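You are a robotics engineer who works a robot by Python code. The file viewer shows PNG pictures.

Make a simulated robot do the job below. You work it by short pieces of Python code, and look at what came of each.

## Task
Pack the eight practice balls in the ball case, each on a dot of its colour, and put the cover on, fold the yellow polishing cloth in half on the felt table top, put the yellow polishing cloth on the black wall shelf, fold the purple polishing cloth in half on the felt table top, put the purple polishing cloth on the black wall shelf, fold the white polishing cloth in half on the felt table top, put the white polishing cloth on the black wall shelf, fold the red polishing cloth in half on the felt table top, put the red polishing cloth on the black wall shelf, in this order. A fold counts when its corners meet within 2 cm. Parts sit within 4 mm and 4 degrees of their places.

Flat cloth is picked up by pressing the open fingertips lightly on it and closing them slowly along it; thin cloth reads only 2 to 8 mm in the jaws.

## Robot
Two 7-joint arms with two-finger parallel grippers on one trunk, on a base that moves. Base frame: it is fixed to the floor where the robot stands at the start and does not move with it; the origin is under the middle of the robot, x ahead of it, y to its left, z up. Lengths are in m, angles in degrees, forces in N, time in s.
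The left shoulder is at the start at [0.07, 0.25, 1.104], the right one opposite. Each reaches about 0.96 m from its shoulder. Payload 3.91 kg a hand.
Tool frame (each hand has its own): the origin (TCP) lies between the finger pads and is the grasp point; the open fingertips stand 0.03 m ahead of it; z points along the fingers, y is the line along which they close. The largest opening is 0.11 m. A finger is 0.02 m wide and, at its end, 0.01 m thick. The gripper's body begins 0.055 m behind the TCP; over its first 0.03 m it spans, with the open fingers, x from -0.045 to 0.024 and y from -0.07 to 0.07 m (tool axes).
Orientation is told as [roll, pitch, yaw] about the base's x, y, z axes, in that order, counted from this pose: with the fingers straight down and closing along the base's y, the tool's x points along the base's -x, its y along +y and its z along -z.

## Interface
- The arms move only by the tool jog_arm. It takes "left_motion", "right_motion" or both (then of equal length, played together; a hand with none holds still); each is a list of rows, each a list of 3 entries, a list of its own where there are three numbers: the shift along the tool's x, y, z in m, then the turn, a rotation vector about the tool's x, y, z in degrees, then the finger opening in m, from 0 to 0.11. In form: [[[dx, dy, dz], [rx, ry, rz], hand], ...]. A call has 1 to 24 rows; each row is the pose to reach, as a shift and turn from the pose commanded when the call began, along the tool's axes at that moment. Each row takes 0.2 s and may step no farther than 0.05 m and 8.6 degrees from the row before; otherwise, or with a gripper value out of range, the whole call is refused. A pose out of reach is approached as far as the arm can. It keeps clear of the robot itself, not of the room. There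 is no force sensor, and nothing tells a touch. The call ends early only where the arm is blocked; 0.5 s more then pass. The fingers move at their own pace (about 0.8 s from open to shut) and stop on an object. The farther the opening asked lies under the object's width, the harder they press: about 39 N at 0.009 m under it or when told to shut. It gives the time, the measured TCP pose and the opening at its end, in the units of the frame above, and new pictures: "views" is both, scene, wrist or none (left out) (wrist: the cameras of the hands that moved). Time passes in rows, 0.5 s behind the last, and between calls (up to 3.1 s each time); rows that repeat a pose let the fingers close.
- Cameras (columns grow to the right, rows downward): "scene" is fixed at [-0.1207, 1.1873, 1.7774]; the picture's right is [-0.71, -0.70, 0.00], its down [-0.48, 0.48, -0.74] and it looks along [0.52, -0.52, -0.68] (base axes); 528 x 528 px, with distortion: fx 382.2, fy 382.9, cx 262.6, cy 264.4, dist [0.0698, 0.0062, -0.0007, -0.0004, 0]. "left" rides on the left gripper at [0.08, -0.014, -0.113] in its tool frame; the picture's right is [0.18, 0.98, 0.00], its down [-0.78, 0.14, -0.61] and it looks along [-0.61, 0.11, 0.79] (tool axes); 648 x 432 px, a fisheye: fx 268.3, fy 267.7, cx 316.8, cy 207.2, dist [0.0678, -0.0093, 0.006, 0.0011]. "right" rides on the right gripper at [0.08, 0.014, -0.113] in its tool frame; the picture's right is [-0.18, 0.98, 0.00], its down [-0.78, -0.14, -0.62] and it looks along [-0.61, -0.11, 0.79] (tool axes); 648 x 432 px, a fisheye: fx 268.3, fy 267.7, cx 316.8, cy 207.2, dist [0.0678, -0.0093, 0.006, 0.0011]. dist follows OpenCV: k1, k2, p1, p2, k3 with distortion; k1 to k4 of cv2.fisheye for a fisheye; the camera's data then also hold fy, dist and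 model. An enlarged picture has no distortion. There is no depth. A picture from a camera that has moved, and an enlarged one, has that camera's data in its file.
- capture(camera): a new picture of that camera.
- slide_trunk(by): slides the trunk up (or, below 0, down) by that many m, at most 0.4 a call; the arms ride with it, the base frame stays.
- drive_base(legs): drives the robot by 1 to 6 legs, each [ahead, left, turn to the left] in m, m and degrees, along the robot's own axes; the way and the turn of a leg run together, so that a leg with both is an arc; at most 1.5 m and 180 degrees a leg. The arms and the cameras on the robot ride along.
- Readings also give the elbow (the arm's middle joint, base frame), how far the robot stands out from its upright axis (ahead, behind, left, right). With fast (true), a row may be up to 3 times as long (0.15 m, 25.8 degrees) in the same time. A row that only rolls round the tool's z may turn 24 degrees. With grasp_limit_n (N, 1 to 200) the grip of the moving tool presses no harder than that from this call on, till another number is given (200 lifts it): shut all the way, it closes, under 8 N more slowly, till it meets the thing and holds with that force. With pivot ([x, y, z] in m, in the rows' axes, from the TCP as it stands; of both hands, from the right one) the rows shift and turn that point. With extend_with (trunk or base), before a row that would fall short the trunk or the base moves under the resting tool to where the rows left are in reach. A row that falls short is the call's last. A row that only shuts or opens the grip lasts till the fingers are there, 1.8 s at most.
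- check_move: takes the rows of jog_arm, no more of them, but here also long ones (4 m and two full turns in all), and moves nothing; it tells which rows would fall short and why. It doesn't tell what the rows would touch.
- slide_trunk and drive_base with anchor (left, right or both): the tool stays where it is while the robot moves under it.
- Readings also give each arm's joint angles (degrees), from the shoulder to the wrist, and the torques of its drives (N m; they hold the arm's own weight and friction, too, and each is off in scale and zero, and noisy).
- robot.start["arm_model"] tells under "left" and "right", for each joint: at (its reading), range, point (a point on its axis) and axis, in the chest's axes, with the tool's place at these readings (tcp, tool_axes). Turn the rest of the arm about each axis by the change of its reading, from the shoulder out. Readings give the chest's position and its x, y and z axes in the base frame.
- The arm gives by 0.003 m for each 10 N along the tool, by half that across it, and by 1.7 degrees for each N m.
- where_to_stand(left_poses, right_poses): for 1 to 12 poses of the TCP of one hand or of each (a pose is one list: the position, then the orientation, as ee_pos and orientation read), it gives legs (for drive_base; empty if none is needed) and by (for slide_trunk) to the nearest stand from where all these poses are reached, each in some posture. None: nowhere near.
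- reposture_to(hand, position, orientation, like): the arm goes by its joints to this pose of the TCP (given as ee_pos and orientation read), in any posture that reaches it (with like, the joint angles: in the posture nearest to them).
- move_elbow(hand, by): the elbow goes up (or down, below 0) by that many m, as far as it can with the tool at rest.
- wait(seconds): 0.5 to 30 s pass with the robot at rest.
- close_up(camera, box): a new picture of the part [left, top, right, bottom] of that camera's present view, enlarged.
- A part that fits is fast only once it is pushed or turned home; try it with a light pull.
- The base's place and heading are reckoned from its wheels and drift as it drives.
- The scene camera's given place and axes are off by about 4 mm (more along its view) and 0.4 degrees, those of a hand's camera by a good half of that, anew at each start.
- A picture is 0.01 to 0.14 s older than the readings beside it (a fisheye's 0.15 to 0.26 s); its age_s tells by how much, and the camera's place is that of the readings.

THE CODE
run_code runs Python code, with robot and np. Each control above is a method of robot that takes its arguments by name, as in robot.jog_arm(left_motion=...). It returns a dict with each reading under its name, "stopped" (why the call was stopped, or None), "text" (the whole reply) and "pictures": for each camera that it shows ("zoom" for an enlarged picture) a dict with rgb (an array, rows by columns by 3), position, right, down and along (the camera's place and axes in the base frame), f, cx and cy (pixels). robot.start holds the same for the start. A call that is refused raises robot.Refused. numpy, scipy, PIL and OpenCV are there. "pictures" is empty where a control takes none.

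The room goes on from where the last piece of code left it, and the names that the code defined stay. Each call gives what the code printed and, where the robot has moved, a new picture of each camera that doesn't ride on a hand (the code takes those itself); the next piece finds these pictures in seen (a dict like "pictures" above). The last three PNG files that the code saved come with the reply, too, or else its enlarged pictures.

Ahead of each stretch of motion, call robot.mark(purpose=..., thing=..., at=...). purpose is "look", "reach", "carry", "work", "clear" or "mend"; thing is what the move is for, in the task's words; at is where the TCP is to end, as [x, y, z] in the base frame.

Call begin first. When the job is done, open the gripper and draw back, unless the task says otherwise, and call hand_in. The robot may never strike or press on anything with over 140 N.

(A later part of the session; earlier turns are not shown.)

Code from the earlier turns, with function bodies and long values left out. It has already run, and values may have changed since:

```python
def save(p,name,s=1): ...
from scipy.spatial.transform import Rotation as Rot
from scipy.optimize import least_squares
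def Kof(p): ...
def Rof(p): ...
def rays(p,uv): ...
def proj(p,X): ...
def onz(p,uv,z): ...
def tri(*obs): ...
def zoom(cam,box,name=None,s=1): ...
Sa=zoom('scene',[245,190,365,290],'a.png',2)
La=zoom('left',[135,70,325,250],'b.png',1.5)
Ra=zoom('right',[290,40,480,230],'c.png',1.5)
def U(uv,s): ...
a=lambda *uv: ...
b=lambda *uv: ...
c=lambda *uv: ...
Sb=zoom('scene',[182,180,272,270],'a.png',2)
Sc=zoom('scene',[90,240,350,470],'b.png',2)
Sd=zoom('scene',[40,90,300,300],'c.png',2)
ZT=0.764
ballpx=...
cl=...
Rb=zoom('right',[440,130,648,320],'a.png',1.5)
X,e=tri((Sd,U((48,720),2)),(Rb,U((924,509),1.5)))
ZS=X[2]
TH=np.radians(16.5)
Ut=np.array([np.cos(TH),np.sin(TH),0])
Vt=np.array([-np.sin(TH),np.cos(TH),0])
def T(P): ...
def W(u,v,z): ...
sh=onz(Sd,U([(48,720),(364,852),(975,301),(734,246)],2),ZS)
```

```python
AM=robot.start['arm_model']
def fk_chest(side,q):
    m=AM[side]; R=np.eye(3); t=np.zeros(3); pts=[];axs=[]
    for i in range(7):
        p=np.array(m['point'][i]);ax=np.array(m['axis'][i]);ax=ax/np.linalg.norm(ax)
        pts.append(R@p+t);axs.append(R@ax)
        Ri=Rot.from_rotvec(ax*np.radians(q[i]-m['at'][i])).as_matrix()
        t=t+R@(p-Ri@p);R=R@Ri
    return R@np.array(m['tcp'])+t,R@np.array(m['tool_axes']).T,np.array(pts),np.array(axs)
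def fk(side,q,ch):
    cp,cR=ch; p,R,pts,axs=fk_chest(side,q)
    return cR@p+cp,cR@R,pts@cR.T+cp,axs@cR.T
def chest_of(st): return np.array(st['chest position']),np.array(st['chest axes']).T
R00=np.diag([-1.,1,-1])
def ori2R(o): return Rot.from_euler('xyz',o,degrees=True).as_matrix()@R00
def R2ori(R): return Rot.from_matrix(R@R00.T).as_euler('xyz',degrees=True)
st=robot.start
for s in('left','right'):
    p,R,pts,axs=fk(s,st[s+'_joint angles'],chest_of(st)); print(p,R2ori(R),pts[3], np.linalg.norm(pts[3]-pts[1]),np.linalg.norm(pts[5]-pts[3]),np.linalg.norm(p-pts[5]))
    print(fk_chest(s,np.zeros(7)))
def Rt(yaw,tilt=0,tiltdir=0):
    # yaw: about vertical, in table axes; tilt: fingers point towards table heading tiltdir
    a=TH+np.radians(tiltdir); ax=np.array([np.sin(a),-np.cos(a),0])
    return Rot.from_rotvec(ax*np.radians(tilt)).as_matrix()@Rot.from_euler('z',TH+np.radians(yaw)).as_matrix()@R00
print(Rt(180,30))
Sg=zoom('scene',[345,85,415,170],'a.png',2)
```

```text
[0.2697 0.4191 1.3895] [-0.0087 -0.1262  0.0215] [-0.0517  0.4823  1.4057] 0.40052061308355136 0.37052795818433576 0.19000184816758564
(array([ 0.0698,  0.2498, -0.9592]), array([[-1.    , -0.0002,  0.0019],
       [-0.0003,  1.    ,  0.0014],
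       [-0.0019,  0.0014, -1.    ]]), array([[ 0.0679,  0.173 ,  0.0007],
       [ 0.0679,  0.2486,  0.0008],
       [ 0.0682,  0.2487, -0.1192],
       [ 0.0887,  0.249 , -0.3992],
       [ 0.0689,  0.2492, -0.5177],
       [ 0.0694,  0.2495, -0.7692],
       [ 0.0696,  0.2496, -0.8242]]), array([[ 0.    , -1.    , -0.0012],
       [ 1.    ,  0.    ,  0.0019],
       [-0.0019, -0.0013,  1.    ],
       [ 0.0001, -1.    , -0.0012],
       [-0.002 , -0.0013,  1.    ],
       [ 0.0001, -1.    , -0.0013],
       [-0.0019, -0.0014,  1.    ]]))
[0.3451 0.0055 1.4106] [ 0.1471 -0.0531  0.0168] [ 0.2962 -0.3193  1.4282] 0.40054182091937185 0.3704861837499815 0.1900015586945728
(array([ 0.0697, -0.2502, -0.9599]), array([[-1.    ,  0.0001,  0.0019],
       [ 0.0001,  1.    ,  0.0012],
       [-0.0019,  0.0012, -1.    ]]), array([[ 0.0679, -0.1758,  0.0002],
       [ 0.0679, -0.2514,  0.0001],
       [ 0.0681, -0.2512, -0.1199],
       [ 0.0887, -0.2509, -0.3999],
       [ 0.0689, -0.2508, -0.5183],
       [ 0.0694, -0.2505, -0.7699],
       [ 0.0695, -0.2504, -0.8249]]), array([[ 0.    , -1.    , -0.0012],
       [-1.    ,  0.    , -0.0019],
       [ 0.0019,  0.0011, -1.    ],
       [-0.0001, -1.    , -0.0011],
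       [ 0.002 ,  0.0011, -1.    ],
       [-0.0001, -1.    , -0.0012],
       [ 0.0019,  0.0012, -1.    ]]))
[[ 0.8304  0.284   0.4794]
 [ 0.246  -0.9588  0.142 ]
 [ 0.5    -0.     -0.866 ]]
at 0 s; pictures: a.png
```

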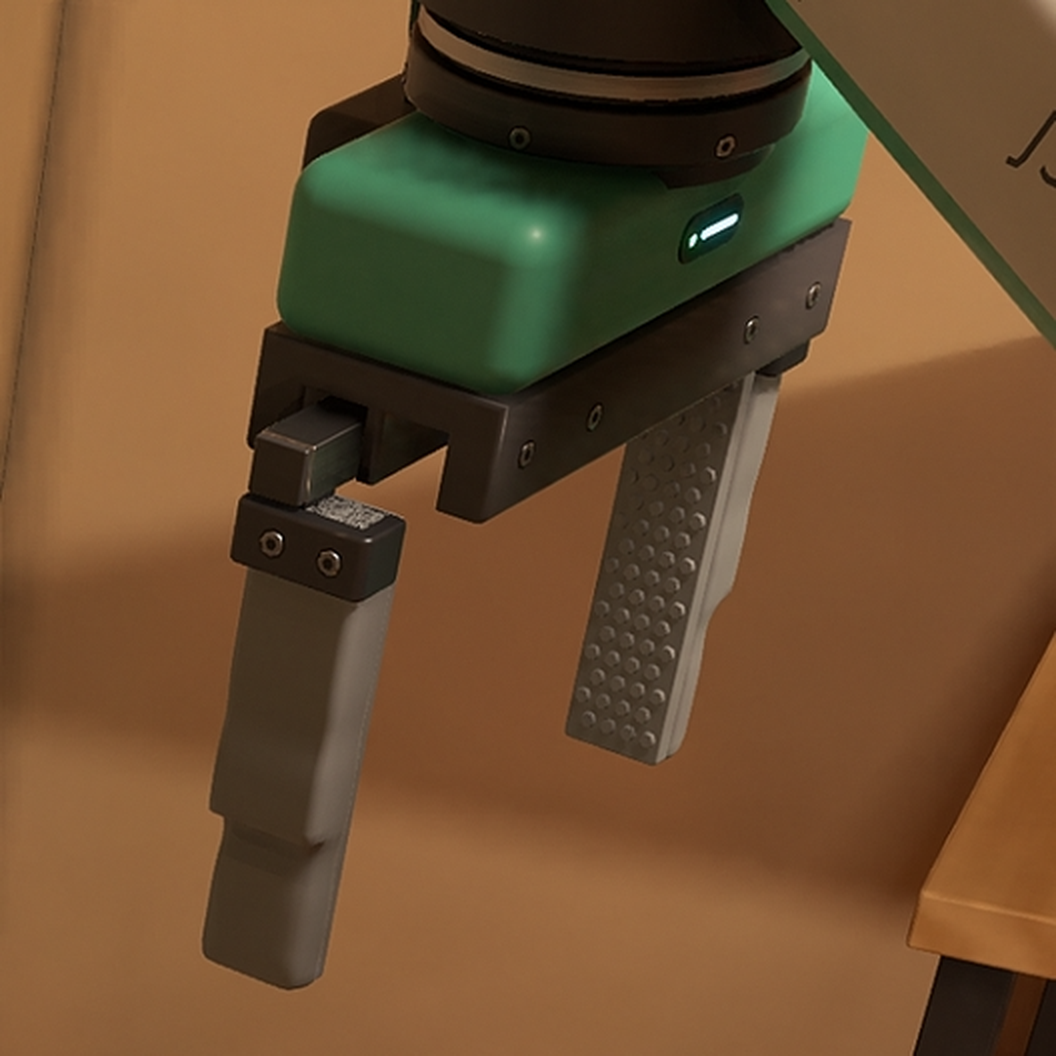

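```python
def chest_at(u,v,z=1.104,hd=16.5):
    return W(u,v,z),Rot.from_euler('z',hd,degrees=True).as_matrix()
LIM=np.array(AM['left']['range'])
def jac(side,q,ch):
    p,R,pts,axs=fk(side,q,ch)
    return p,R,np.r_[np.cross(axs,p-pts).T,axs.T],pts
def ik(side,q0,ch,P,R,it=60,qref=None,k=0.0):
    q=np.array(q0,float)
    for i in range(it):
        p,Rc,J,pts=jac(side,q,ch)
        e=np.r_[P-p,Rot.from_matrix(R@Rc.T).as_rotvec()]
        n=np.linalg.norm(e)
        if n<1e-5 and (k==0 or i>it-3): break
        if n>0.15:e*=0.15/n
        Jp=J.T@np.linalg.inv(J@J.T+1e-4*np.eye(6)); dq=Jp@e
        if k and i<it-8: dq+=(np.eye(7)-np.linalg.pinv(J)@J)@(k*np.radians(qref-q))
        q=np.clip(q+np.degrees(dq),LIM[:,0],LIM[:,1])
    p,Rc,J,pts=jac(side,q,ch)
    return q,np.linalg.norm(P-p)+0.1*np.linalg.norm(Rot.from_matrix(R@Rc.T).as_rotvec()),pts
SHELF=dict(u0=0.822,z0=1.098,z1=1.122,v0=-0.115,v1=0.73)
def shelf_clear(P,R,pts):
    # smallest gap of forearm, wrist, hand and camera to the shelf
    items=[(pts[3]+(pts[5]-pts[3])*t,0.06) for t in np.linspace(0,0.9,10)]+[(pts[5],0.068),(pts[6],0.045)]
    items+=[(P+R@np.array(o),r) for o,r in [((0.08,0,-0.113),0.03),((-0.01,0.05,-0.09),0.04),((-0.01,-0.05,-0.09),0.04)]]
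    best=9
    for c,r in items:
        u,v,zz=T(c)[0]
        d=np.linalg.norm([max(SHELF['u0']-u,0),max(SHELF['v0']-v,v-SHELF['v1'],0),max(SHELF['z0']-zz,zz-SHELF['z1'],0)])-r
        best=min(best,d)
    return best
ch=chest_at(0.18,0.25)
qn=np.array([40,45,-40,60,0,40,0.])
for nm,P,R in [('over case',W(0.68,0,1.0),Rt(180,25)),('B1',W(0.92,-0.066,0.815),Rt(180,35)),('G1',W(0.92,0.205,0.815),Rt(180,35)),('B2',W(1.01,-0.066,0.815),Rt(180,35)),('W2',W(1.01,0.205,0.815),Rt(180,35)),
   ('cell far',W(0.75,-0.12,0.82),Rt(135,10)),('cell far',W(0.75,0.12,0.82),Rt(225,10)),('cell near',W(0.675,-0.12,0.82),Rt(225,0)),('cell near',W(0.675,0.12,0.82),Rt(135,0)),('cover',W(0.513,-0.017,0.81),Rt(90)),('cover',W(0.513,-0.017,0.81),Rt(270))]:
    for ref in (np.array([40,60,-70,60,0,40,0.]),):
        q,e,pts=ik('right',qn,ch,P,R,qref=ref,k=0.2)
        print(nm,q.round(0),round(e,4),T(pts[3])[0].round(2),round(shelf_clear(P,R,pts),3))
```

```text
over case [  83.   59.  -70.  131. -107.   94.   68.] 0.0 [ 0.47 -0.34  1.09] 0.088
B1 [  69.   48.  -79.   88. -129.   59.   47.] 0.0 [ 0.51 -0.28  1.01] 0.06
G1 [ 130.  -23. -147.   93.    8.    2.   16.] 0.3594 [0.54 0.16 1.33] 0.086
B2 [  82.   37.  -97.   65. -113.   47.   40.] 0.0 [ 0.58 -0.22  1.06] 0.043
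W2 [ 114.  -14. -147.   66.  -40.   18.   50.] 0.2679 [0.61 0.11 1.25] -0.026
cell far [  68.   64.  -77.  106. -108.   79.   88.] 0.0 [ 0.43 -0.35  1.03] 0.071
cell far [  84.   36.  -98.  106. -107.   78.   28.] 0.0 [ 0.58 -0.22  1.07] 0.071
cell near [  68.   69.  -79.  114. -101.   85.    0.] 0.0 [ 0.4  -0.37  1.05] 0.103
cell near [ 138.  -10. -147.  119.    1.   17.   59.] 0.2274 [0.52 0.08 1.38] 0.158
cover [ 65.  69. -86. 143.  69. -86. -16.] 0.0 [ 0.4  -0.37  1.04] 0.256
cover [  59.   68.  -79.  143. -111.   88.  -16.] 0.0 [ 0.39 -0.37  1.02] 0.256
at 0 s; pictures: none, as the robot has not moved
```

```python
def leg_to(st,u,v,hd=16.5):
    x,y,h=st['robot x, y, heading']; th=np.radians(hd-h)
    D=W(u,v,0)[:2]-[x,y]; a=-(np.radians(h)+th/2)
    d=np.array([[np.cos(a),-np.sin(a)],[np.sin(a),np.cos(a)]])@D/np.sinc(th/2/np.pi)
    return [float(d[0]),float(d[1]),float(hd-h)]
lg=leg_to(robot.start,0.17,0.21);print(lg)
robot.mark(purpose='reach',thing='practice balls',at=W(0.52,0.22,1.41).tolist())
st=robot.drive_base(legs=[lg]); print(st['text'])
print(T([st['robot x, y, heading'][0],st['robot x, y, heading'][1],0]))
L1=robot.capture(camera='left')['pictures']['left'];R1=robot.capture(camera='right')['pictures']['right']
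save(L1,'l.png');save(R1,'r.png')
```

```text
[0.13837561346456345, 0.2352871841805321, 16.7]
time_s: 2.3
left_ee_pos: [0.2414, 0.7413, 1.3865]
left_orientation: [-0.2, 0.1, 16.7]
left_finger_gap: 0.1102
left_joint angles: [25.5, 143.8, 9.6, 96.5, 149.9, -115.3, 12.9]
left_joint torques: [2.84, 12.26, 5.28, -5.33, -0.08, -0.18, -0.09]
left_elbow: [-0.0877, 0.7066, 1.4072]
right_ee_pos: [0.4322, 0.368, 1.4101]
right_orientation: [-0.2, 0.1, 16.7]
right_finger_gap: 0.1101
right_joint angles: [144.7, 12.4, -80.4, 78.2, -36.7, 115.3, -96.5]
right_joint torques: [15.27, 4.37, 4.09, -5.84, 0.09, 0.03, -0.01]
right_elbow: [0.4778, 0.0379, 1.4293]
trunk travel left (down, up): [-0.539, 0.401]
robot x, y, heading: [0.0991, 0.26, 16.3]
stands out: [0.393, 0.29, 0.566, 0.389]
chest position: [0.1028, 0.2611, 1.1047]
chest axes: [[0.9582, 0.2862, -0.0024], [-0.2862, 0.9582, -0.0024], [0.0016, 0.003, 1.0]]
[[0.1689 0.2211 0.    ]]
at 2 s; pictures: scene, l.png, r.png
```

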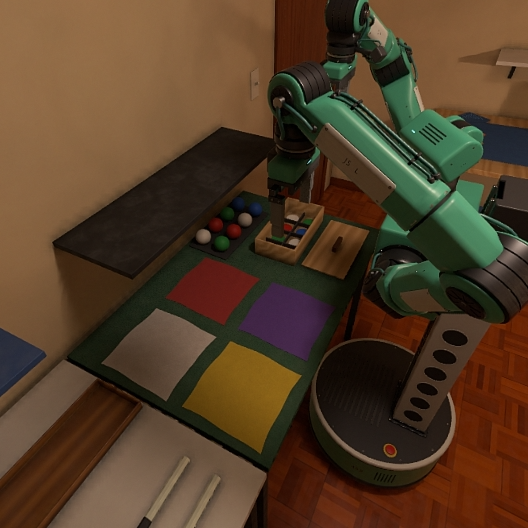

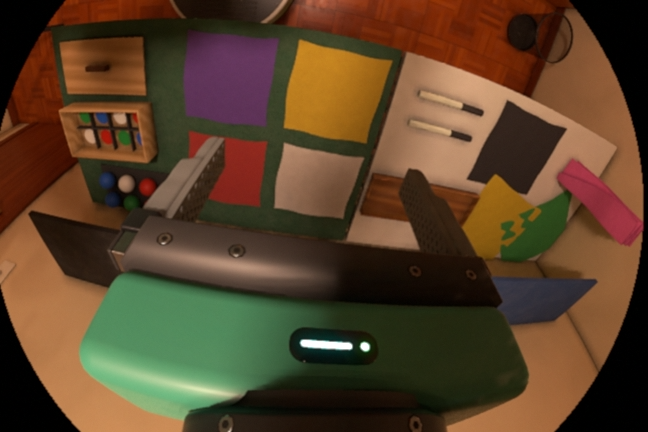

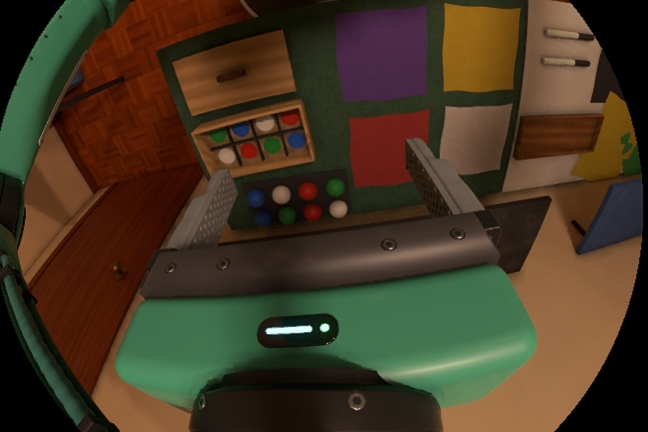

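```python
R1a=zoom('right',[185,75,325,200],'a.png',1.5)
R1b=zoom('right',[235,150,365,250],'b.png',1.5)
R1c=zoom('right',[165,10,305,135],'c.png',1.5)
L1a=zoom('left',[45,25,175,220])
L1b=zoom('left',[170,20,400,230])
R1d=zoom('right',[325,0,535,200])
for p in (R1a,R1b,R1c): print(p['rgb'].shape,p['f'],p['cx'],p['cy'])
```

```text
(648, 648, 3) 1082.4 612.5 646.4
(648, 648, 3) 1295.0 410.0 360.6
(648, 648, 3) 928.0 689.3 900.3
at 2 s; pictures: a.png, b.png, c.png
```

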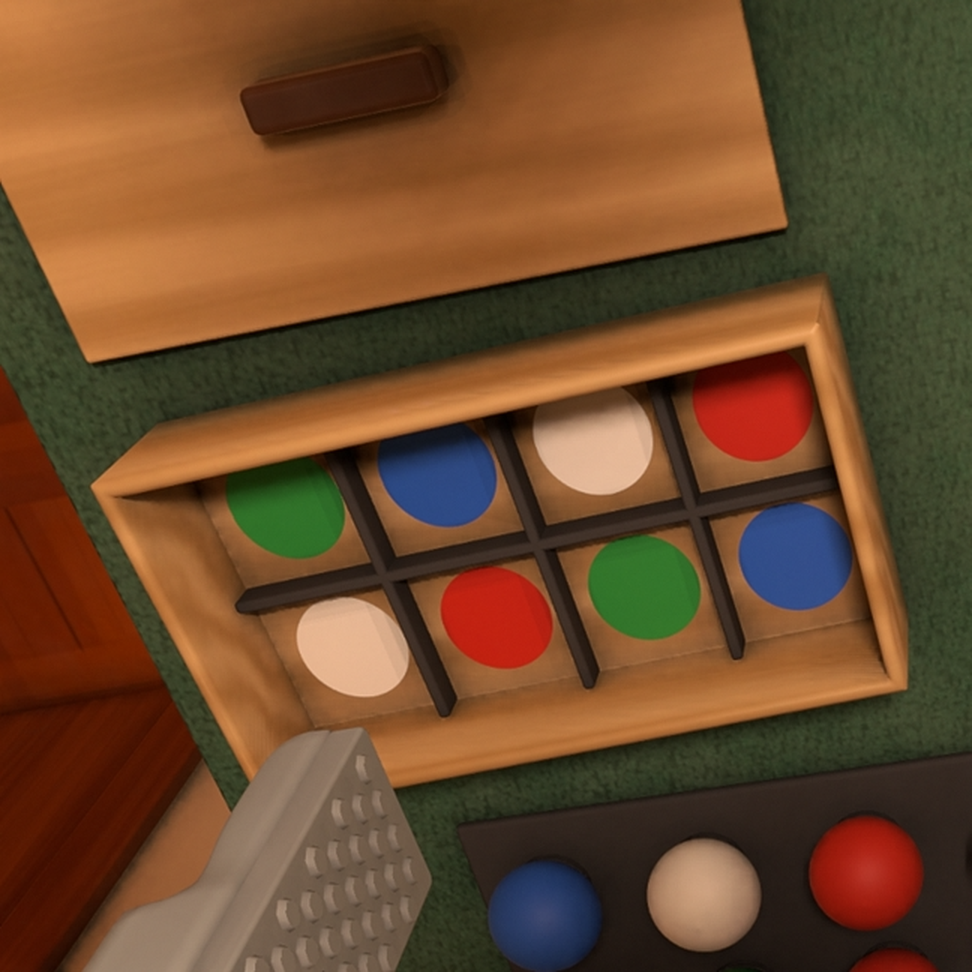

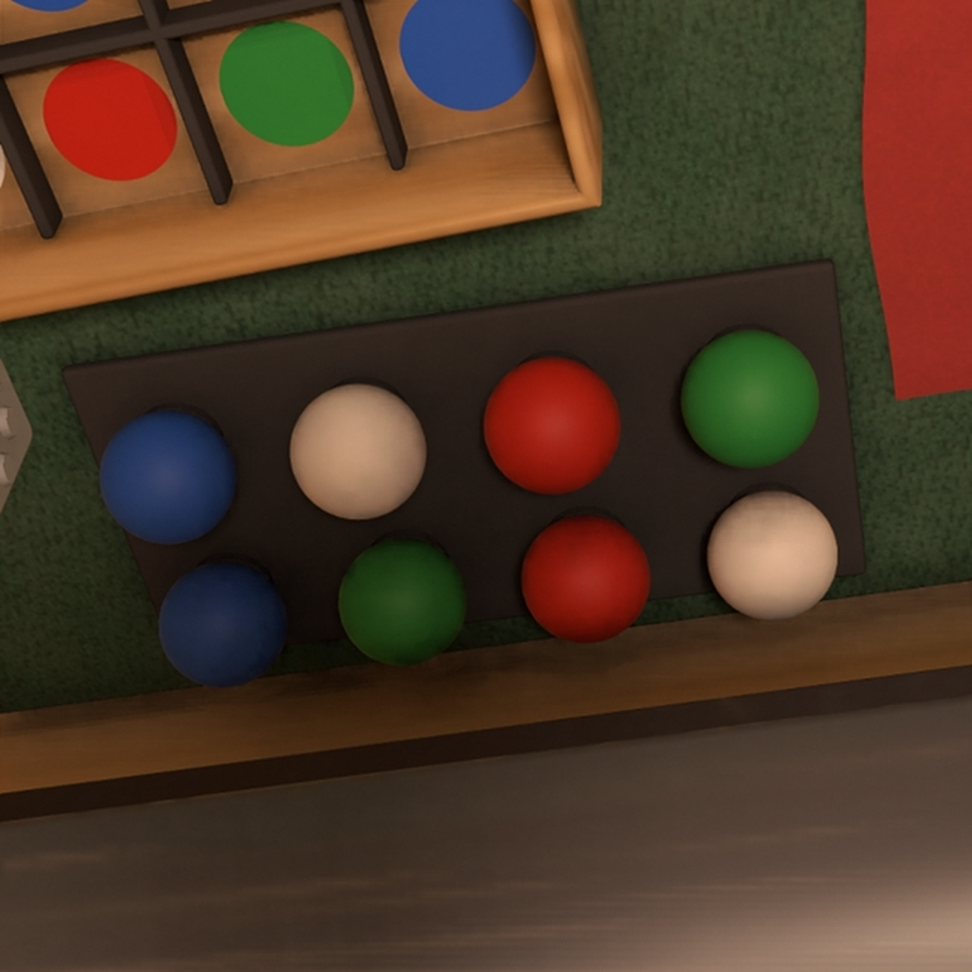

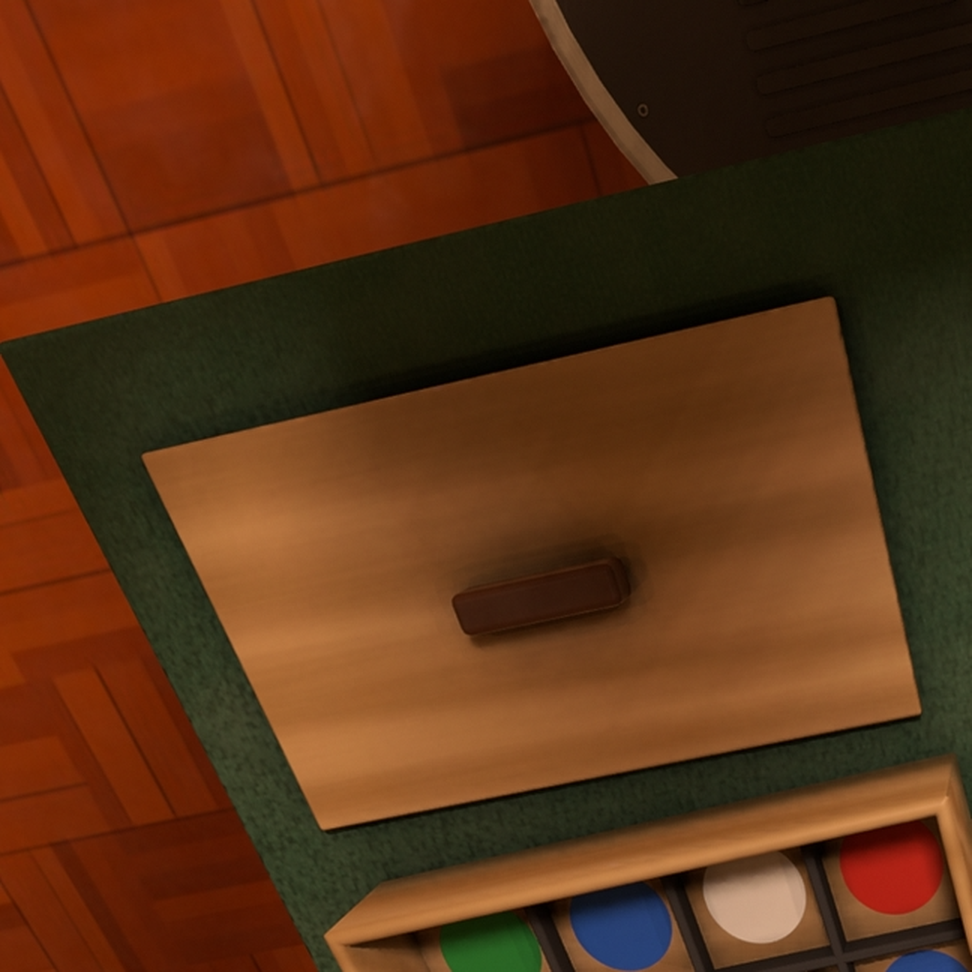

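```python
def tz(p,uv,z,s=1.5): return T(onz(p,U(uv,s),z))
print('dots',tz(R1a,[(286,507),(437,475),(593,440),(753,406),(353,647),(497,617),(644,587),(795,556)],0.772))
print('rim',tz(R1a,[(92,487),(818,325),(907,689)],0.843),'inner',tz(R1a,[(113,496),(805,345),(888,678)],0.843))
print('bottom',tz(R1a,[(158,424),(826,273)],0.764))
print('floor',tz(R1a,[(314,726),(870,620)],0.772))
print('div x',tz(R1a,[(386,578),(538,543),(694,511),(238,607),(444,714),(589,686),(738,658)],0.795))
print('div tri',T(tri((R1a,U((444,714),1.5)),a(322,326))[0]),T(tri((R1a,U((589,686),1.5)),a(256,411))[0]),T(tri((R1a,U((738,658),1.5)),a(186,503))[0]))
bp={'B1':(168,477),'W1':(358,451),'R1':(552,425),'G1':(750,398),'B2':(223,623),'G2':(402,601),'R2':(586,578),'W2':(772,555)}
for k,v in bp.items():
    X,e=tri((R1b,U(v,1.5)),(Sb,U(ballpx[k],2)));print(k,T(X),e,tz(R1b,v,0.802))
print('rad',68.5/1.5/R1b['f']*((onz(R1b,U(bp['R1'],1.5),0.802)[0]-R1b['position'])@R1b['along']))
print('cover',tz(R1c,[(143,455),(833,296),(920,714),(325,830)],0.776))
print('handle',tz(R1c,[(452,596),(615,557),(625,602),(465,635)],0.80))
print('handle tri',T(tri((R1c,U((539,597),1.5)),a(816,545))[0]))
# how does the scene camera see the base's drift
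save(L1a,'a.png',1.5)
```

```text
dots [[ 0.682  -0.1109  0.772 ]
 [ 0.6797 -0.0339  0.772 ]
 [ 0.6764  0.044   0.772 ]
 [ 0.674   0.1213  0.772 ]
 [ 0.7574 -0.1077  0.772 ]
 [ 0.7543 -0.0301  0.772 ]
 [ 0.7515  0.047   0.772 ]
 [ 0.7487  0.1242  0.772 ]]
rim [[ 0.636  -0.1561  0.843 ]
 [ 0.6244  0.1668  0.843 ]
 [ 0.7924  0.1726  0.843 ]] inner [[ 0.6413 -0.1491  0.843 ]
 [ 0.6312  0.1599  0.843 ]
 [ 0.7853  0.165   0.843 ]]
bottom [[ 0.636  -0.1574  0.764 ]
 [ 0.6248  0.1659  0.764 ]]
floor [[ 0.797  -0.1455  0.772 ]
 [ 0.7883  0.1537  0.772 ]]
div x [[ 0.7161 -0.0673  0.795 ]
 [ 0.7118  0.01    0.795 ]
 [ 0.7094  0.0865  0.795 ]
 [ 0.7178 -0.1436  0.795 ]
 [ 0.7908 -0.0658  0.795 ]
 [ 0.7883  0.0113  0.795 ]
 [ 0.7862  0.0884  0.795 ]]
div tri [[ 0.7856 -0.0606  0.8072]] [[0.7836 0.0149 0.8064]] [[0.7818 0.0905 0.8048]]
B1 [[ 0.9069 -0.0461  0.8171]] [0.0005, 0.0005] [[ 0.9163 -0.0522  0.802 ]]
W1 [[0.9088 0.0413 0.8159]] [0.0008, 0.0008] [[0.9172 0.0374 0.802 ]]
R1 [[0.9111 0.1288 0.8143]] [0.0008, 0.0008] [[0.9183 0.1268 0.802 ]]
G1 [[0.9127 0.2167 0.8135]] [0.001, 0.001] [[0.9192 0.2162 0.802 ]]
B2 [[ 0.9949 -0.0478  0.8161]] [0.0008, 0.0008] [[ 1.005  -0.0534  0.802 ]]
G2 [[0.9975 0.0393 0.8149]] [0.001, 0.001] [[1.0064 0.0357 0.802 ]]
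R2 [[0.9989 0.1275 0.8145]] [0.0009, 0.0009] [[1.0076 0.1255 0.802 ]]
W2 [[1.0015 0.215  0.8129]] [0.0009, 0.0009] [[1.009  0.2146 0.802 ]]
rad 0.030728713073902552
cover [[ 0.432  -0.1685  0.776 ]
 [ 0.4313  0.155   0.776 ]
 [ 0.6006  0.1541  0.776 ]
 [ 0.6016 -0.1678  0.776 ]]
handle [[ 0.5078 -0.045   0.8   ]
 [ 0.5059  0.0351  0.8   ]
 [ 0.5242  0.0331  0.8   ]
 [ 0.5242 -0.0459  0.8   ]]
handle tri [[0.5122 0.0012 0.8195]]
at 2 s; pictures: a.png
```

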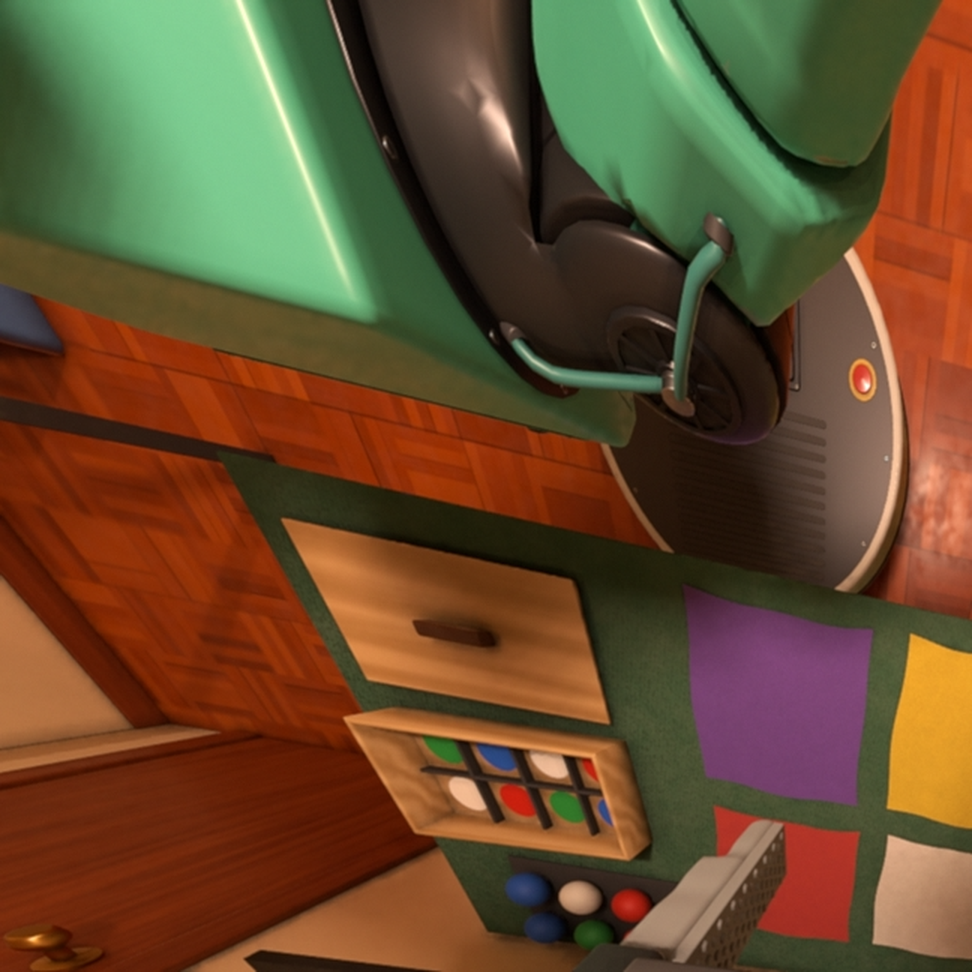

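```python
from scipy.spatial.transform import Slerp, RotationSpline
from scipy.interpolate import CubicSpline, PchipInterpolator
from scipy.ndimage import gaussian_filter1d
CMD={};GAP={'left':0.11,'right':0.11}
def meas(s): return np.array(st[s+'_ee_pos']),ori2R(st[s+'_orientation'])
def sync(*ss):
    for s in ss or('left','right'): CMD[s]=meas(s)
sync()
def dense(start,wps,g0,rnd=0.06,N=400):
    # start:(P,R); wps: list of (P,R,gap); polyline in pose space with rounded corners
    Ps=[start[0]]+[w[0] for w in wps];Rs=[start[1]]+[w[1] for w in wps];Gs=[g0]+[w[2] for w in wps]
    Rs=Rot.from_matrix(np.array(Rs));Ps=np.array(Ps)
    d=[max(np.linalg.norm(Ps[i+1]-Ps[i]),np.degrees((Rs[i+1]*Rs[i].inv()).magnitude())/8.6*0.05,1e-4) for i in range(len(wps))]
    return Ps,Rs,np.array(Gs),np.array(d)
def sample(Ps,Rs,Gs,d,rnd,N=600):
    s=np.r_[0,np.cumsum(d)];t=np.linspace(0,s[-1],N)
    P=np.c_[[np.interp(t,s,Ps[:,i]) for i in range(3)]].T
    Q=Slerp(s,Rs)(np.clip(t,0,s[-1])).as_quat()
    for i in range(1,N):
        if Q[i]@Q[i-1]<0:Q[i]*=-1
    G=np.interp(t,s,Gs)
    if rnd>0 and len(d)>1:
        sg=rnd/(s[-1]/N);m=min(int(4*sg)+1,N-1)
        def sm(A):
            B=np.r_[2*A[0]-A[m:0:-1],A,2*A[-1]-A[-2:-m-2:-1]]
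            return gaussian_filter1d(B,sg,axis=0,mode='nearest')[m:m+N]
        P=sm(P);Q=sm(Q)
    return P,Rot.from_quat(Q),G
def plan(paths,speed=0.04,rnd=0.012,v0=0.35,v1=0.2,acc=0.45,n=None,rotrate=8.2):
    # paths: {side:[(P,R,gap),...]} -> {side:[(P,R,gap) per row]}
    D={s:dense(CMD[s],w,GAP[s]) for s,w in paths.items()}
    if len(D)==2 and len(set(len(x[3]) for x in D.values()))==1:
        dd=np.max([x[3] for x in D.values()],0);D={s:x[:3]+(dd,) for s,x in D.items()}
    S={s:sample(*x,rnd) for s,x in D.items()}
    c=np.max([np.maximum(np.linalg.norm(np.diff(P,axis=0),axis=1)/speed,np.degrees((R[1:]*R[:-1].inv()).magnitude())/rotrate) for P,R,G in S.values()],0)+1e-9
    cs=np.r_[0,np.cumsum(c)];L=cs[-1];mid=(cs[1:]+cs[:-1])/2
    v=np.minimum(1,np.minimum(np.sqrt(v0**2+2*acc*mid),np.sqrt(v1**2+2*acc*0.6*(L-mid))))
    tt=np.r_[0,np.cumsum(c/v)];n=n or int(np.ceil(tt[-1]))
    idx=np.interp(np.arange(1,n+1)/n*tt[-1],tt,np.arange(len(tt)))
    out={}
    for s,(P,R,G) in S.items():
        ar=np.arange(len(P));Rr=Slerp(ar,R)(idx).as_matrix()
        out[s]=[(np.array([np.interp(i,ar,P[:,k]) for k in range(3)]),Rr[j],float(np.interp(i,ar,G))) for j,i in enumerate(idx)]
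        out[s][-1]=(np.array(paths[s][-1][0]),paths[s][-1][1],paths[s][-1][2])
    return out
def torows(s,seq):
    P0,R0=CMD[s]
    return [[(R0.T@(P-P0)).round(5).tolist(),Rot.from_matrix(R0.T@R).as_rotvec(degrees=True).round(3).tolist(),round(float(np.clip(g,0,0.11)),4)] for P,R,g in seq]
def show(*ss):
    for s in ss:
        P,R=meas(s);Pc,Rc=CMD[s]
        print(s,'t',st['time_s'],'uvz',T(P)[0],'err mm',(T(P-Pc)[0]*1000).round(1),'deg',round(np.degrees(Rot.from_matrix(R@Rc.T).magnitude()),2),'gap',st[s+'_finger_gap'],'q',st[s+'_joint angles'],'elbow',T(st[s+'_elbow'])[0].round(3),'chest z',st['chest position'][2])
def run(seqs,views='none',quiet=False,**kw):
    global st
    n=len(next(iter(seqs.values())))
    for i in range(0,n,24):
        args={s+'_motion':torows(s,q[i:i+24]) for s,q in seqs.items()}
        st=robot.jog_arm(views=views if i+24>=n else 'none',**args,**kw)
        for s,q in seqs.items(): CMD[s]=q[i:i+24][-1][:2];GAP[s]=q[i:i+24][-1][2]
        if st['stopped']:
            print('STOPPED',st['text']);sync(*seqs.keys());raise RuntimeError(st['stopped'])
        extra=[x for x in st['text'].split('\n') if x.split(':')[0] not in st]
        if extra: print(extra)
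    if not quiet: show(*seqs.keys())
    return st
def check(seqs):
    r=robot.check_move(**{s+'_motion':torows(s,q[:24]) for s,q in seqs.items()});print(len(next(iter(seqs.values()))),'rows:',r['text'])
def simul(s,seq):
    q=np.array(st[s+'_joint angles']);ch=chest_of(st);out=[]
    for P,R,g in seq:
        q,e,pts=ik(s,q,ch,P,R);out.append((q.round(0),round(e,4),T(pts[3])[0].round(2),round(shelf_clear(P,R,pts),3)))
    return out
seq=plan({'right':[(W(0.62,0.14,1.19),Rt(-90,12),0.095),(W(0.72,0.05,0.98),Rt(-179,25),0.08)]},rnd=0.0,v0=0.7,v1=0.6,rotrate=8.5)
check(seq)
for o in simul('right',seq['right'])[::3]: print(o)
```

```text
22 rows: every row is in reach
(array([144.,  15., -83.,  82., -37., 112., -91.]), np.float64(0.0), array([ 0.47, -0.11,  1.43]), np.float64(0.406))
(array([145.,  21., -91.,  93., -40., 101., -70.]), np.float64(0.0), array([ 0.46, -0.16,  1.42]), np.float64(0.345))
(array([ 146.,   26., -100.,  103.,  -45.,   91.,  -49.]), np.float64(0.0), array([ 0.45, -0.19,  1.41]), np.float64(0.279))
(array([ 148.,   28., -110.,  110.,  -50.,   81.,  -26.]), np.float64(0.0), array([ 0.44, -0.2 ,  1.41]), np.float64(0.217))
(array([ 148.,   30., -119.,  116.,  -56.,   71.,   -3.]), np.float64(0.0), array([ 0.44, -0.21,  1.4 ]), np.float64(0.165))
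(array([ 148.,   30., -129.,  120.,  -65.,   59.,   23.]), np.float64(0.0), array([ 0.44, -0.22,  1.4 ]), np.float64(0.126))
(array([ 146.,   28., -139.,  122.,  -76.,   47.,   52.]), np.float64(0.0), array([ 0.45, -0.2 ,  1.4 ]), np.float64(0.081))
(array([ 143.,   24., -147.,  122.,  -88.,   40.,   83.]), np.float64(0.0), array([ 0.48, -0.19,  1.39]), np.float64(0.047))
at 2 s; pictures: scene
```

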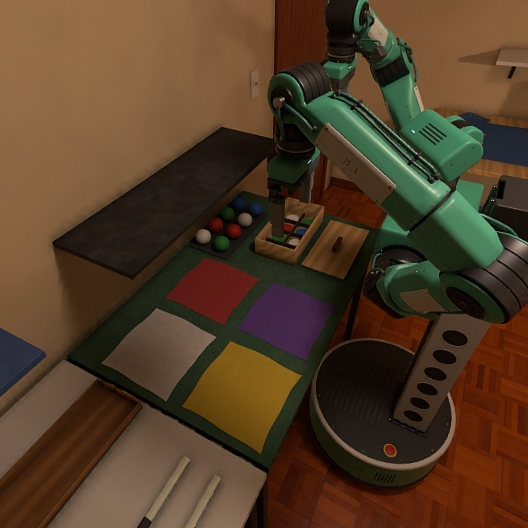

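```python
def ik_elbow(side,q0,ch,P,R,ez,it=150):
    def f(q):
        p,Rc,pts,axs=fk(side,q,ch)
        return np.r_[(P-p)*10,Rot.from_matrix(R@Rc.T).as_rotvec()*2,(pts[3][2]-ez)*0.5]
    r=least_squares(f,np.clip(q0,LIM[:,0]+1,LIM[:,1]-1),bounds=(LIM[:,0],LIM[:,1]))
    return r.x,np.linalg.norm(r.fun),fk(side,r.x,ch)[2]
ch=chest_of(st)
P1,Rr1=W(0.71,0.05,0.98),Rt(180,25)
qT,e,pts=ik_elbow('right',np.array([83,59,-70,120,-107,94,68.]),ch,P1,Rr1,1.08);print(qT.round(0),e,T(pts[3]))
q0=np.array(st['right_joint angles'])
for t in np.linspace(0,1,9):
    p,R,pts,_=fk('right',q0+(qT-q0)*t,ch);print(T(p)[0].round(3),T(pts[3])[0].round(2),round(shelf_clear(p,R,pts),3))
for nm,P,R in [('B1',W(0.917,-0.05,0.81),Rt(180,35)),('G1',W(0.92,0.216,0.815),Rt(180,35)),('B2',W(1.005,-0.053,0.815),Rt(180,35)),('W2',W(1.01,0.215,0.815),Rt(180,35)),
   ('cell far',W(0.755,-0.11,0.82),Rt(135,8,-45)),('cell far',W(0.75,0.124,0.82),Rt(225,8,45)),('cell near',W(0.68,-0.11,0.82),Rt(225,8,225)),('cell near',W(0.675,0.12,0.82),Rt(135,8,135)),('cover',W(0.516,-0.007,0.82),Rt(270))]:
    for ez in(1.0,1.1,1.2):
        q,e,pts=ik_elbow('right',qT,ch,P,R,ez);print(nm,q.round(0),round(e,3),T(pts[3])[0].round(2),round(shelf_clear(P,R,pts),3))
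```

```text
[  84.   45.  -75.  124. -112.   95.   75.] 1.1132813680990874e-13 [[ 0.5353 -0.3009  1.08  ]]
[0.515 0.228 1.411] [ 0.47 -0.1   1.43] 0.41
[0.572 0.206 1.364] [ 0.5  -0.12  1.39] 0.358
[0.62  0.182 1.31 ] [ 0.53 -0.15  1.35] 0.288
[0.659 0.158 1.254] [ 0.55 -0.18  1.31] 0.22
[0.689 0.135 1.195] [ 0.57 -0.21  1.26] 0.159
[0.709 0.112 1.137] [ 0.57 -0.23  1.21] 0.107
[0.718 0.09  1.08 ] [ 0.57 -0.26  1.16] 0.078
[0.719 0.069 1.027] [ 0.55 -0.28  1.12] 0.054
[0.71 0.05 0.98] [ 0.54 -0.3   1.08] 0.057
B1 [  69.   43.  -79.   88. -132.   61.   51.] 0.0 [ 0.53 -0.29  1.  ] 0.065
B1 [  90.   42. -112.   88. -122.   48.   64.] 0.0 [ 0.55 -0.28  1.1 ] 0.064
B1 [ 108.   31. -143.   88. -115.   30.   79.] 0.0 [ 0.58 -0.22  1.2 ] 0.043
G1 [  74.   13.  -86.   75. -137.   71.   69.] 0.0 [ 0.62 -0.1   1.  ] 0.06
G1 [  90.   11. -112.   75. -121.   58.   81.] 0.0 [ 0.64 -0.08  1.1 ] 0.049
G1 [ 106.   -1. -140.   75. -102.   39.   91.] 0.0 [ 0.63 -0.01  1.2 ] 0.028
B2 [  72.   33.  -77.   66. -126.   57.   38.] 0.0 [ 0.57 -0.23  1.  ] 0.059
B2 [  90.   31. -114.   66. -107.   42.   49.] 0.0 [ 0.59 -0.22  1.1 ] 0.029
B2 [ 104.   21. -147.   66.  -83.   24.   51.] 0.009 [ 0.61 -0.16  1.18] -0.002
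W2 [  74.    3.  -80.   49. -135.   63.   53.] 0.0 [ 0.63 -0.03  1.  ] 0.059
W2 [  91.    1. -120.   49. -103.   47.   63.] 0.0 [ 0.64 -0.02  1.1 ] 0.02
W2 [ 100.   -8. -147.   49.  -75.   34.   63.] 0.023 [0.63 0.04 1.15] 0.001
cell far [  63.   54.  -69.  104. -113.   92.   91.] 0.0 [ 0.47 -0.34  1.  ] 0.056
cell far [  90.   55. -104.  104. -102.   76.   96.] 0.0 [ 0.49 -0.35  1.1 ] 0.056
cell far [ 112.   47. -136.  104.  -90.   59.   98.] 0.0 [ 0.51 -0.31  1.2 ] 0.056
cell far [  72.   33.  -81.  102. -108.   85.   23.] 0.0 [ 0.57 -0.23  1.  ] 0.06
cell far [  90.   32. -104.  102.  -97.   69.   26.] 0.0 [ 0.59 -0.23  1.1 ] 0.06
cell far [ 107.   25. -127.  102.  -83.   51.   26.] 0.0 [ 0.6  -0.18  1.2 ] 0.06
cell near [  60.   58.  -68.  111. -105.  100.    4.] 0.0 [ 0.44 -0.36  1.  ] 0.085
cell near [  90.   59. -105.  111.  -94.   84.    7.] 0.0 [ 0.46 -0.36  1.1 ] 0.085
cell near [ 114.   51. -137.  111.  -83.   66.    7.] 0.0 [ 0.49 -0.33  1.2 ] 0.085
cell near [ 71.  35. -82. 109. -98.  88. 117.] 0.0 [ 0.56 -0.25  1.  ] 0.089
cell near [  90.   34. -105.  109.  -88.   72.  118.] 0.0 [ 0.58 -0.24  1.1 ] 0.089
cell near [ 107.   27. -127.  109.  -75.   55.  115.] 0.0 [ 0.59 -0.2   1.2 ] 0.089
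cover [  60.   60.  -78.  142. -110.   93.  -11.] 0.0 [ 0.43 -0.37  1.  ] 0.25
cover [  90.   59. -112.  142. -107.   77.   -5.] 0.0 [ 0.46 -0.36  1.1 ] 0.25
cover [ 114.   49. -138.  142. -104.   60.   -0.] 0.0 [ 0.5  -0.32  1.2 ] 0.25
at 2 s; pictures: none, as the robot has not moved
```

```python
qT,e,pts=ik_elbow('right',qT,ch,P1,Rr1,1.03)
robot.mark(purpose='reach',thing='white practice ball',at=W(0.917,0.037,0.82).tolist())
st=robot.reposture_to(hand='right',position=P1.tolist(),orientation=R2ori(Rr1).tolist(),like=qT.tolist())
print(st['text']);CMD['right']=(P1,Rr1);show('right')
R2=robot.capture(camera='right')['pictures']['right'];save(R2,'r.png',1.5)
```

```text
time_s: 6.6
left_ee_pos: [0.2434, 0.7387, 1.3888]
left_orientation: [-0.1, 0.1, 16.6]
left_finger_gap: 0.1102
left_joint angles: [25.6, 143.9, 9.3, 96.7, 149.9, -115.1, 12.7]
left_joint torques: [2.18, 11.29, 4.7, -5.56, -0.17, -0.12, -0.13]
left_elbow: [-0.0889, 0.7048, 1.4054]
right_ee_pos: [0.6678, 0.2488, 0.9796]
right_orientation: [0.1, 24.9, -163.5]
right_finger_gap: 0.1101
right_joint angles: [73.9, 42.4, -62.9, 123.8, -116.3, 103.3, 71.2]
right_joint torques: [19.73, 2.32, 7.25, 1.35, -0.4, -0.19, -0.05]
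right_elbow: [0.6013, -0.1246, 1.0293]
trunk travel left (down, up): [-0.539, 0.401]
robot x, y, heading: [0.0991, 0.2598, 16.3]
stands out: [0.585, 0.29, 0.562, 0.587]
chest position: [0.104, 0.2591, 1.1053]
chest axes: [[0.9583, 0.2858, -0.0023], [-0.2858, 0.9583, -0.0004], [0.0021, 0.0011, 1.0]]
right t 6.6 uvz [0.711  0.0489 0.9796] err mm [ 1.  -1.1 -0.4] deg 0.14 gap 0.1101 q [73.9, 42.4, -62.9, 123.8, -116.3, 103.3, 71.2] elbow [ 0.541 -0.29   1.029] chest z 1.1053
at 7 s; pictures: scene, r.png
```

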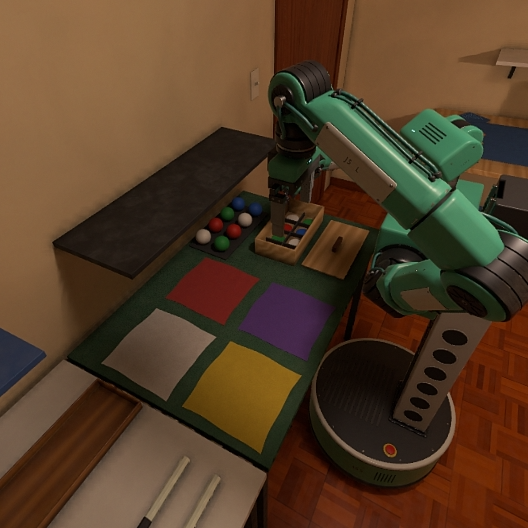

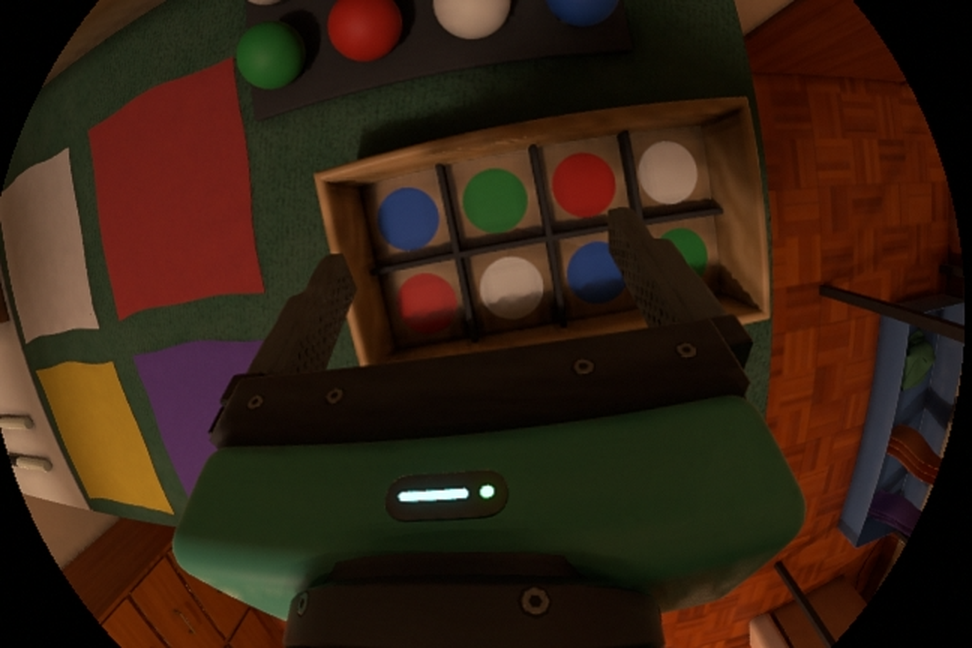

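```python
def saveb(p,name,s=1.5,g=0.7):
    a=(255*(p['rgb']/255.)**g).astype(np.uint8);save({'rgb':a},name,s)
R2a=zoom('right',[200,70,380,250]);saveb(R2a,'a.png')
R2b=zoom('right',[350,50,525,225]);saveb(R2b,'b.png')
R2c=zoom('right',[150,0,420,90]);saveb(R2c,'c.png')
for p in (R2a,R2b,R2c): print(p['rgb'].shape,p['f'],p['cx'],p['cy'])
```

```text
(648, 648, 3) 859.3 426.3 502.0
(648, 648, 3) 698.3 -86.9 574.1
(648, 648, 3) 483.6 413.6 693.4
at 7 s; pictures: a.png, b.png, c.png
```

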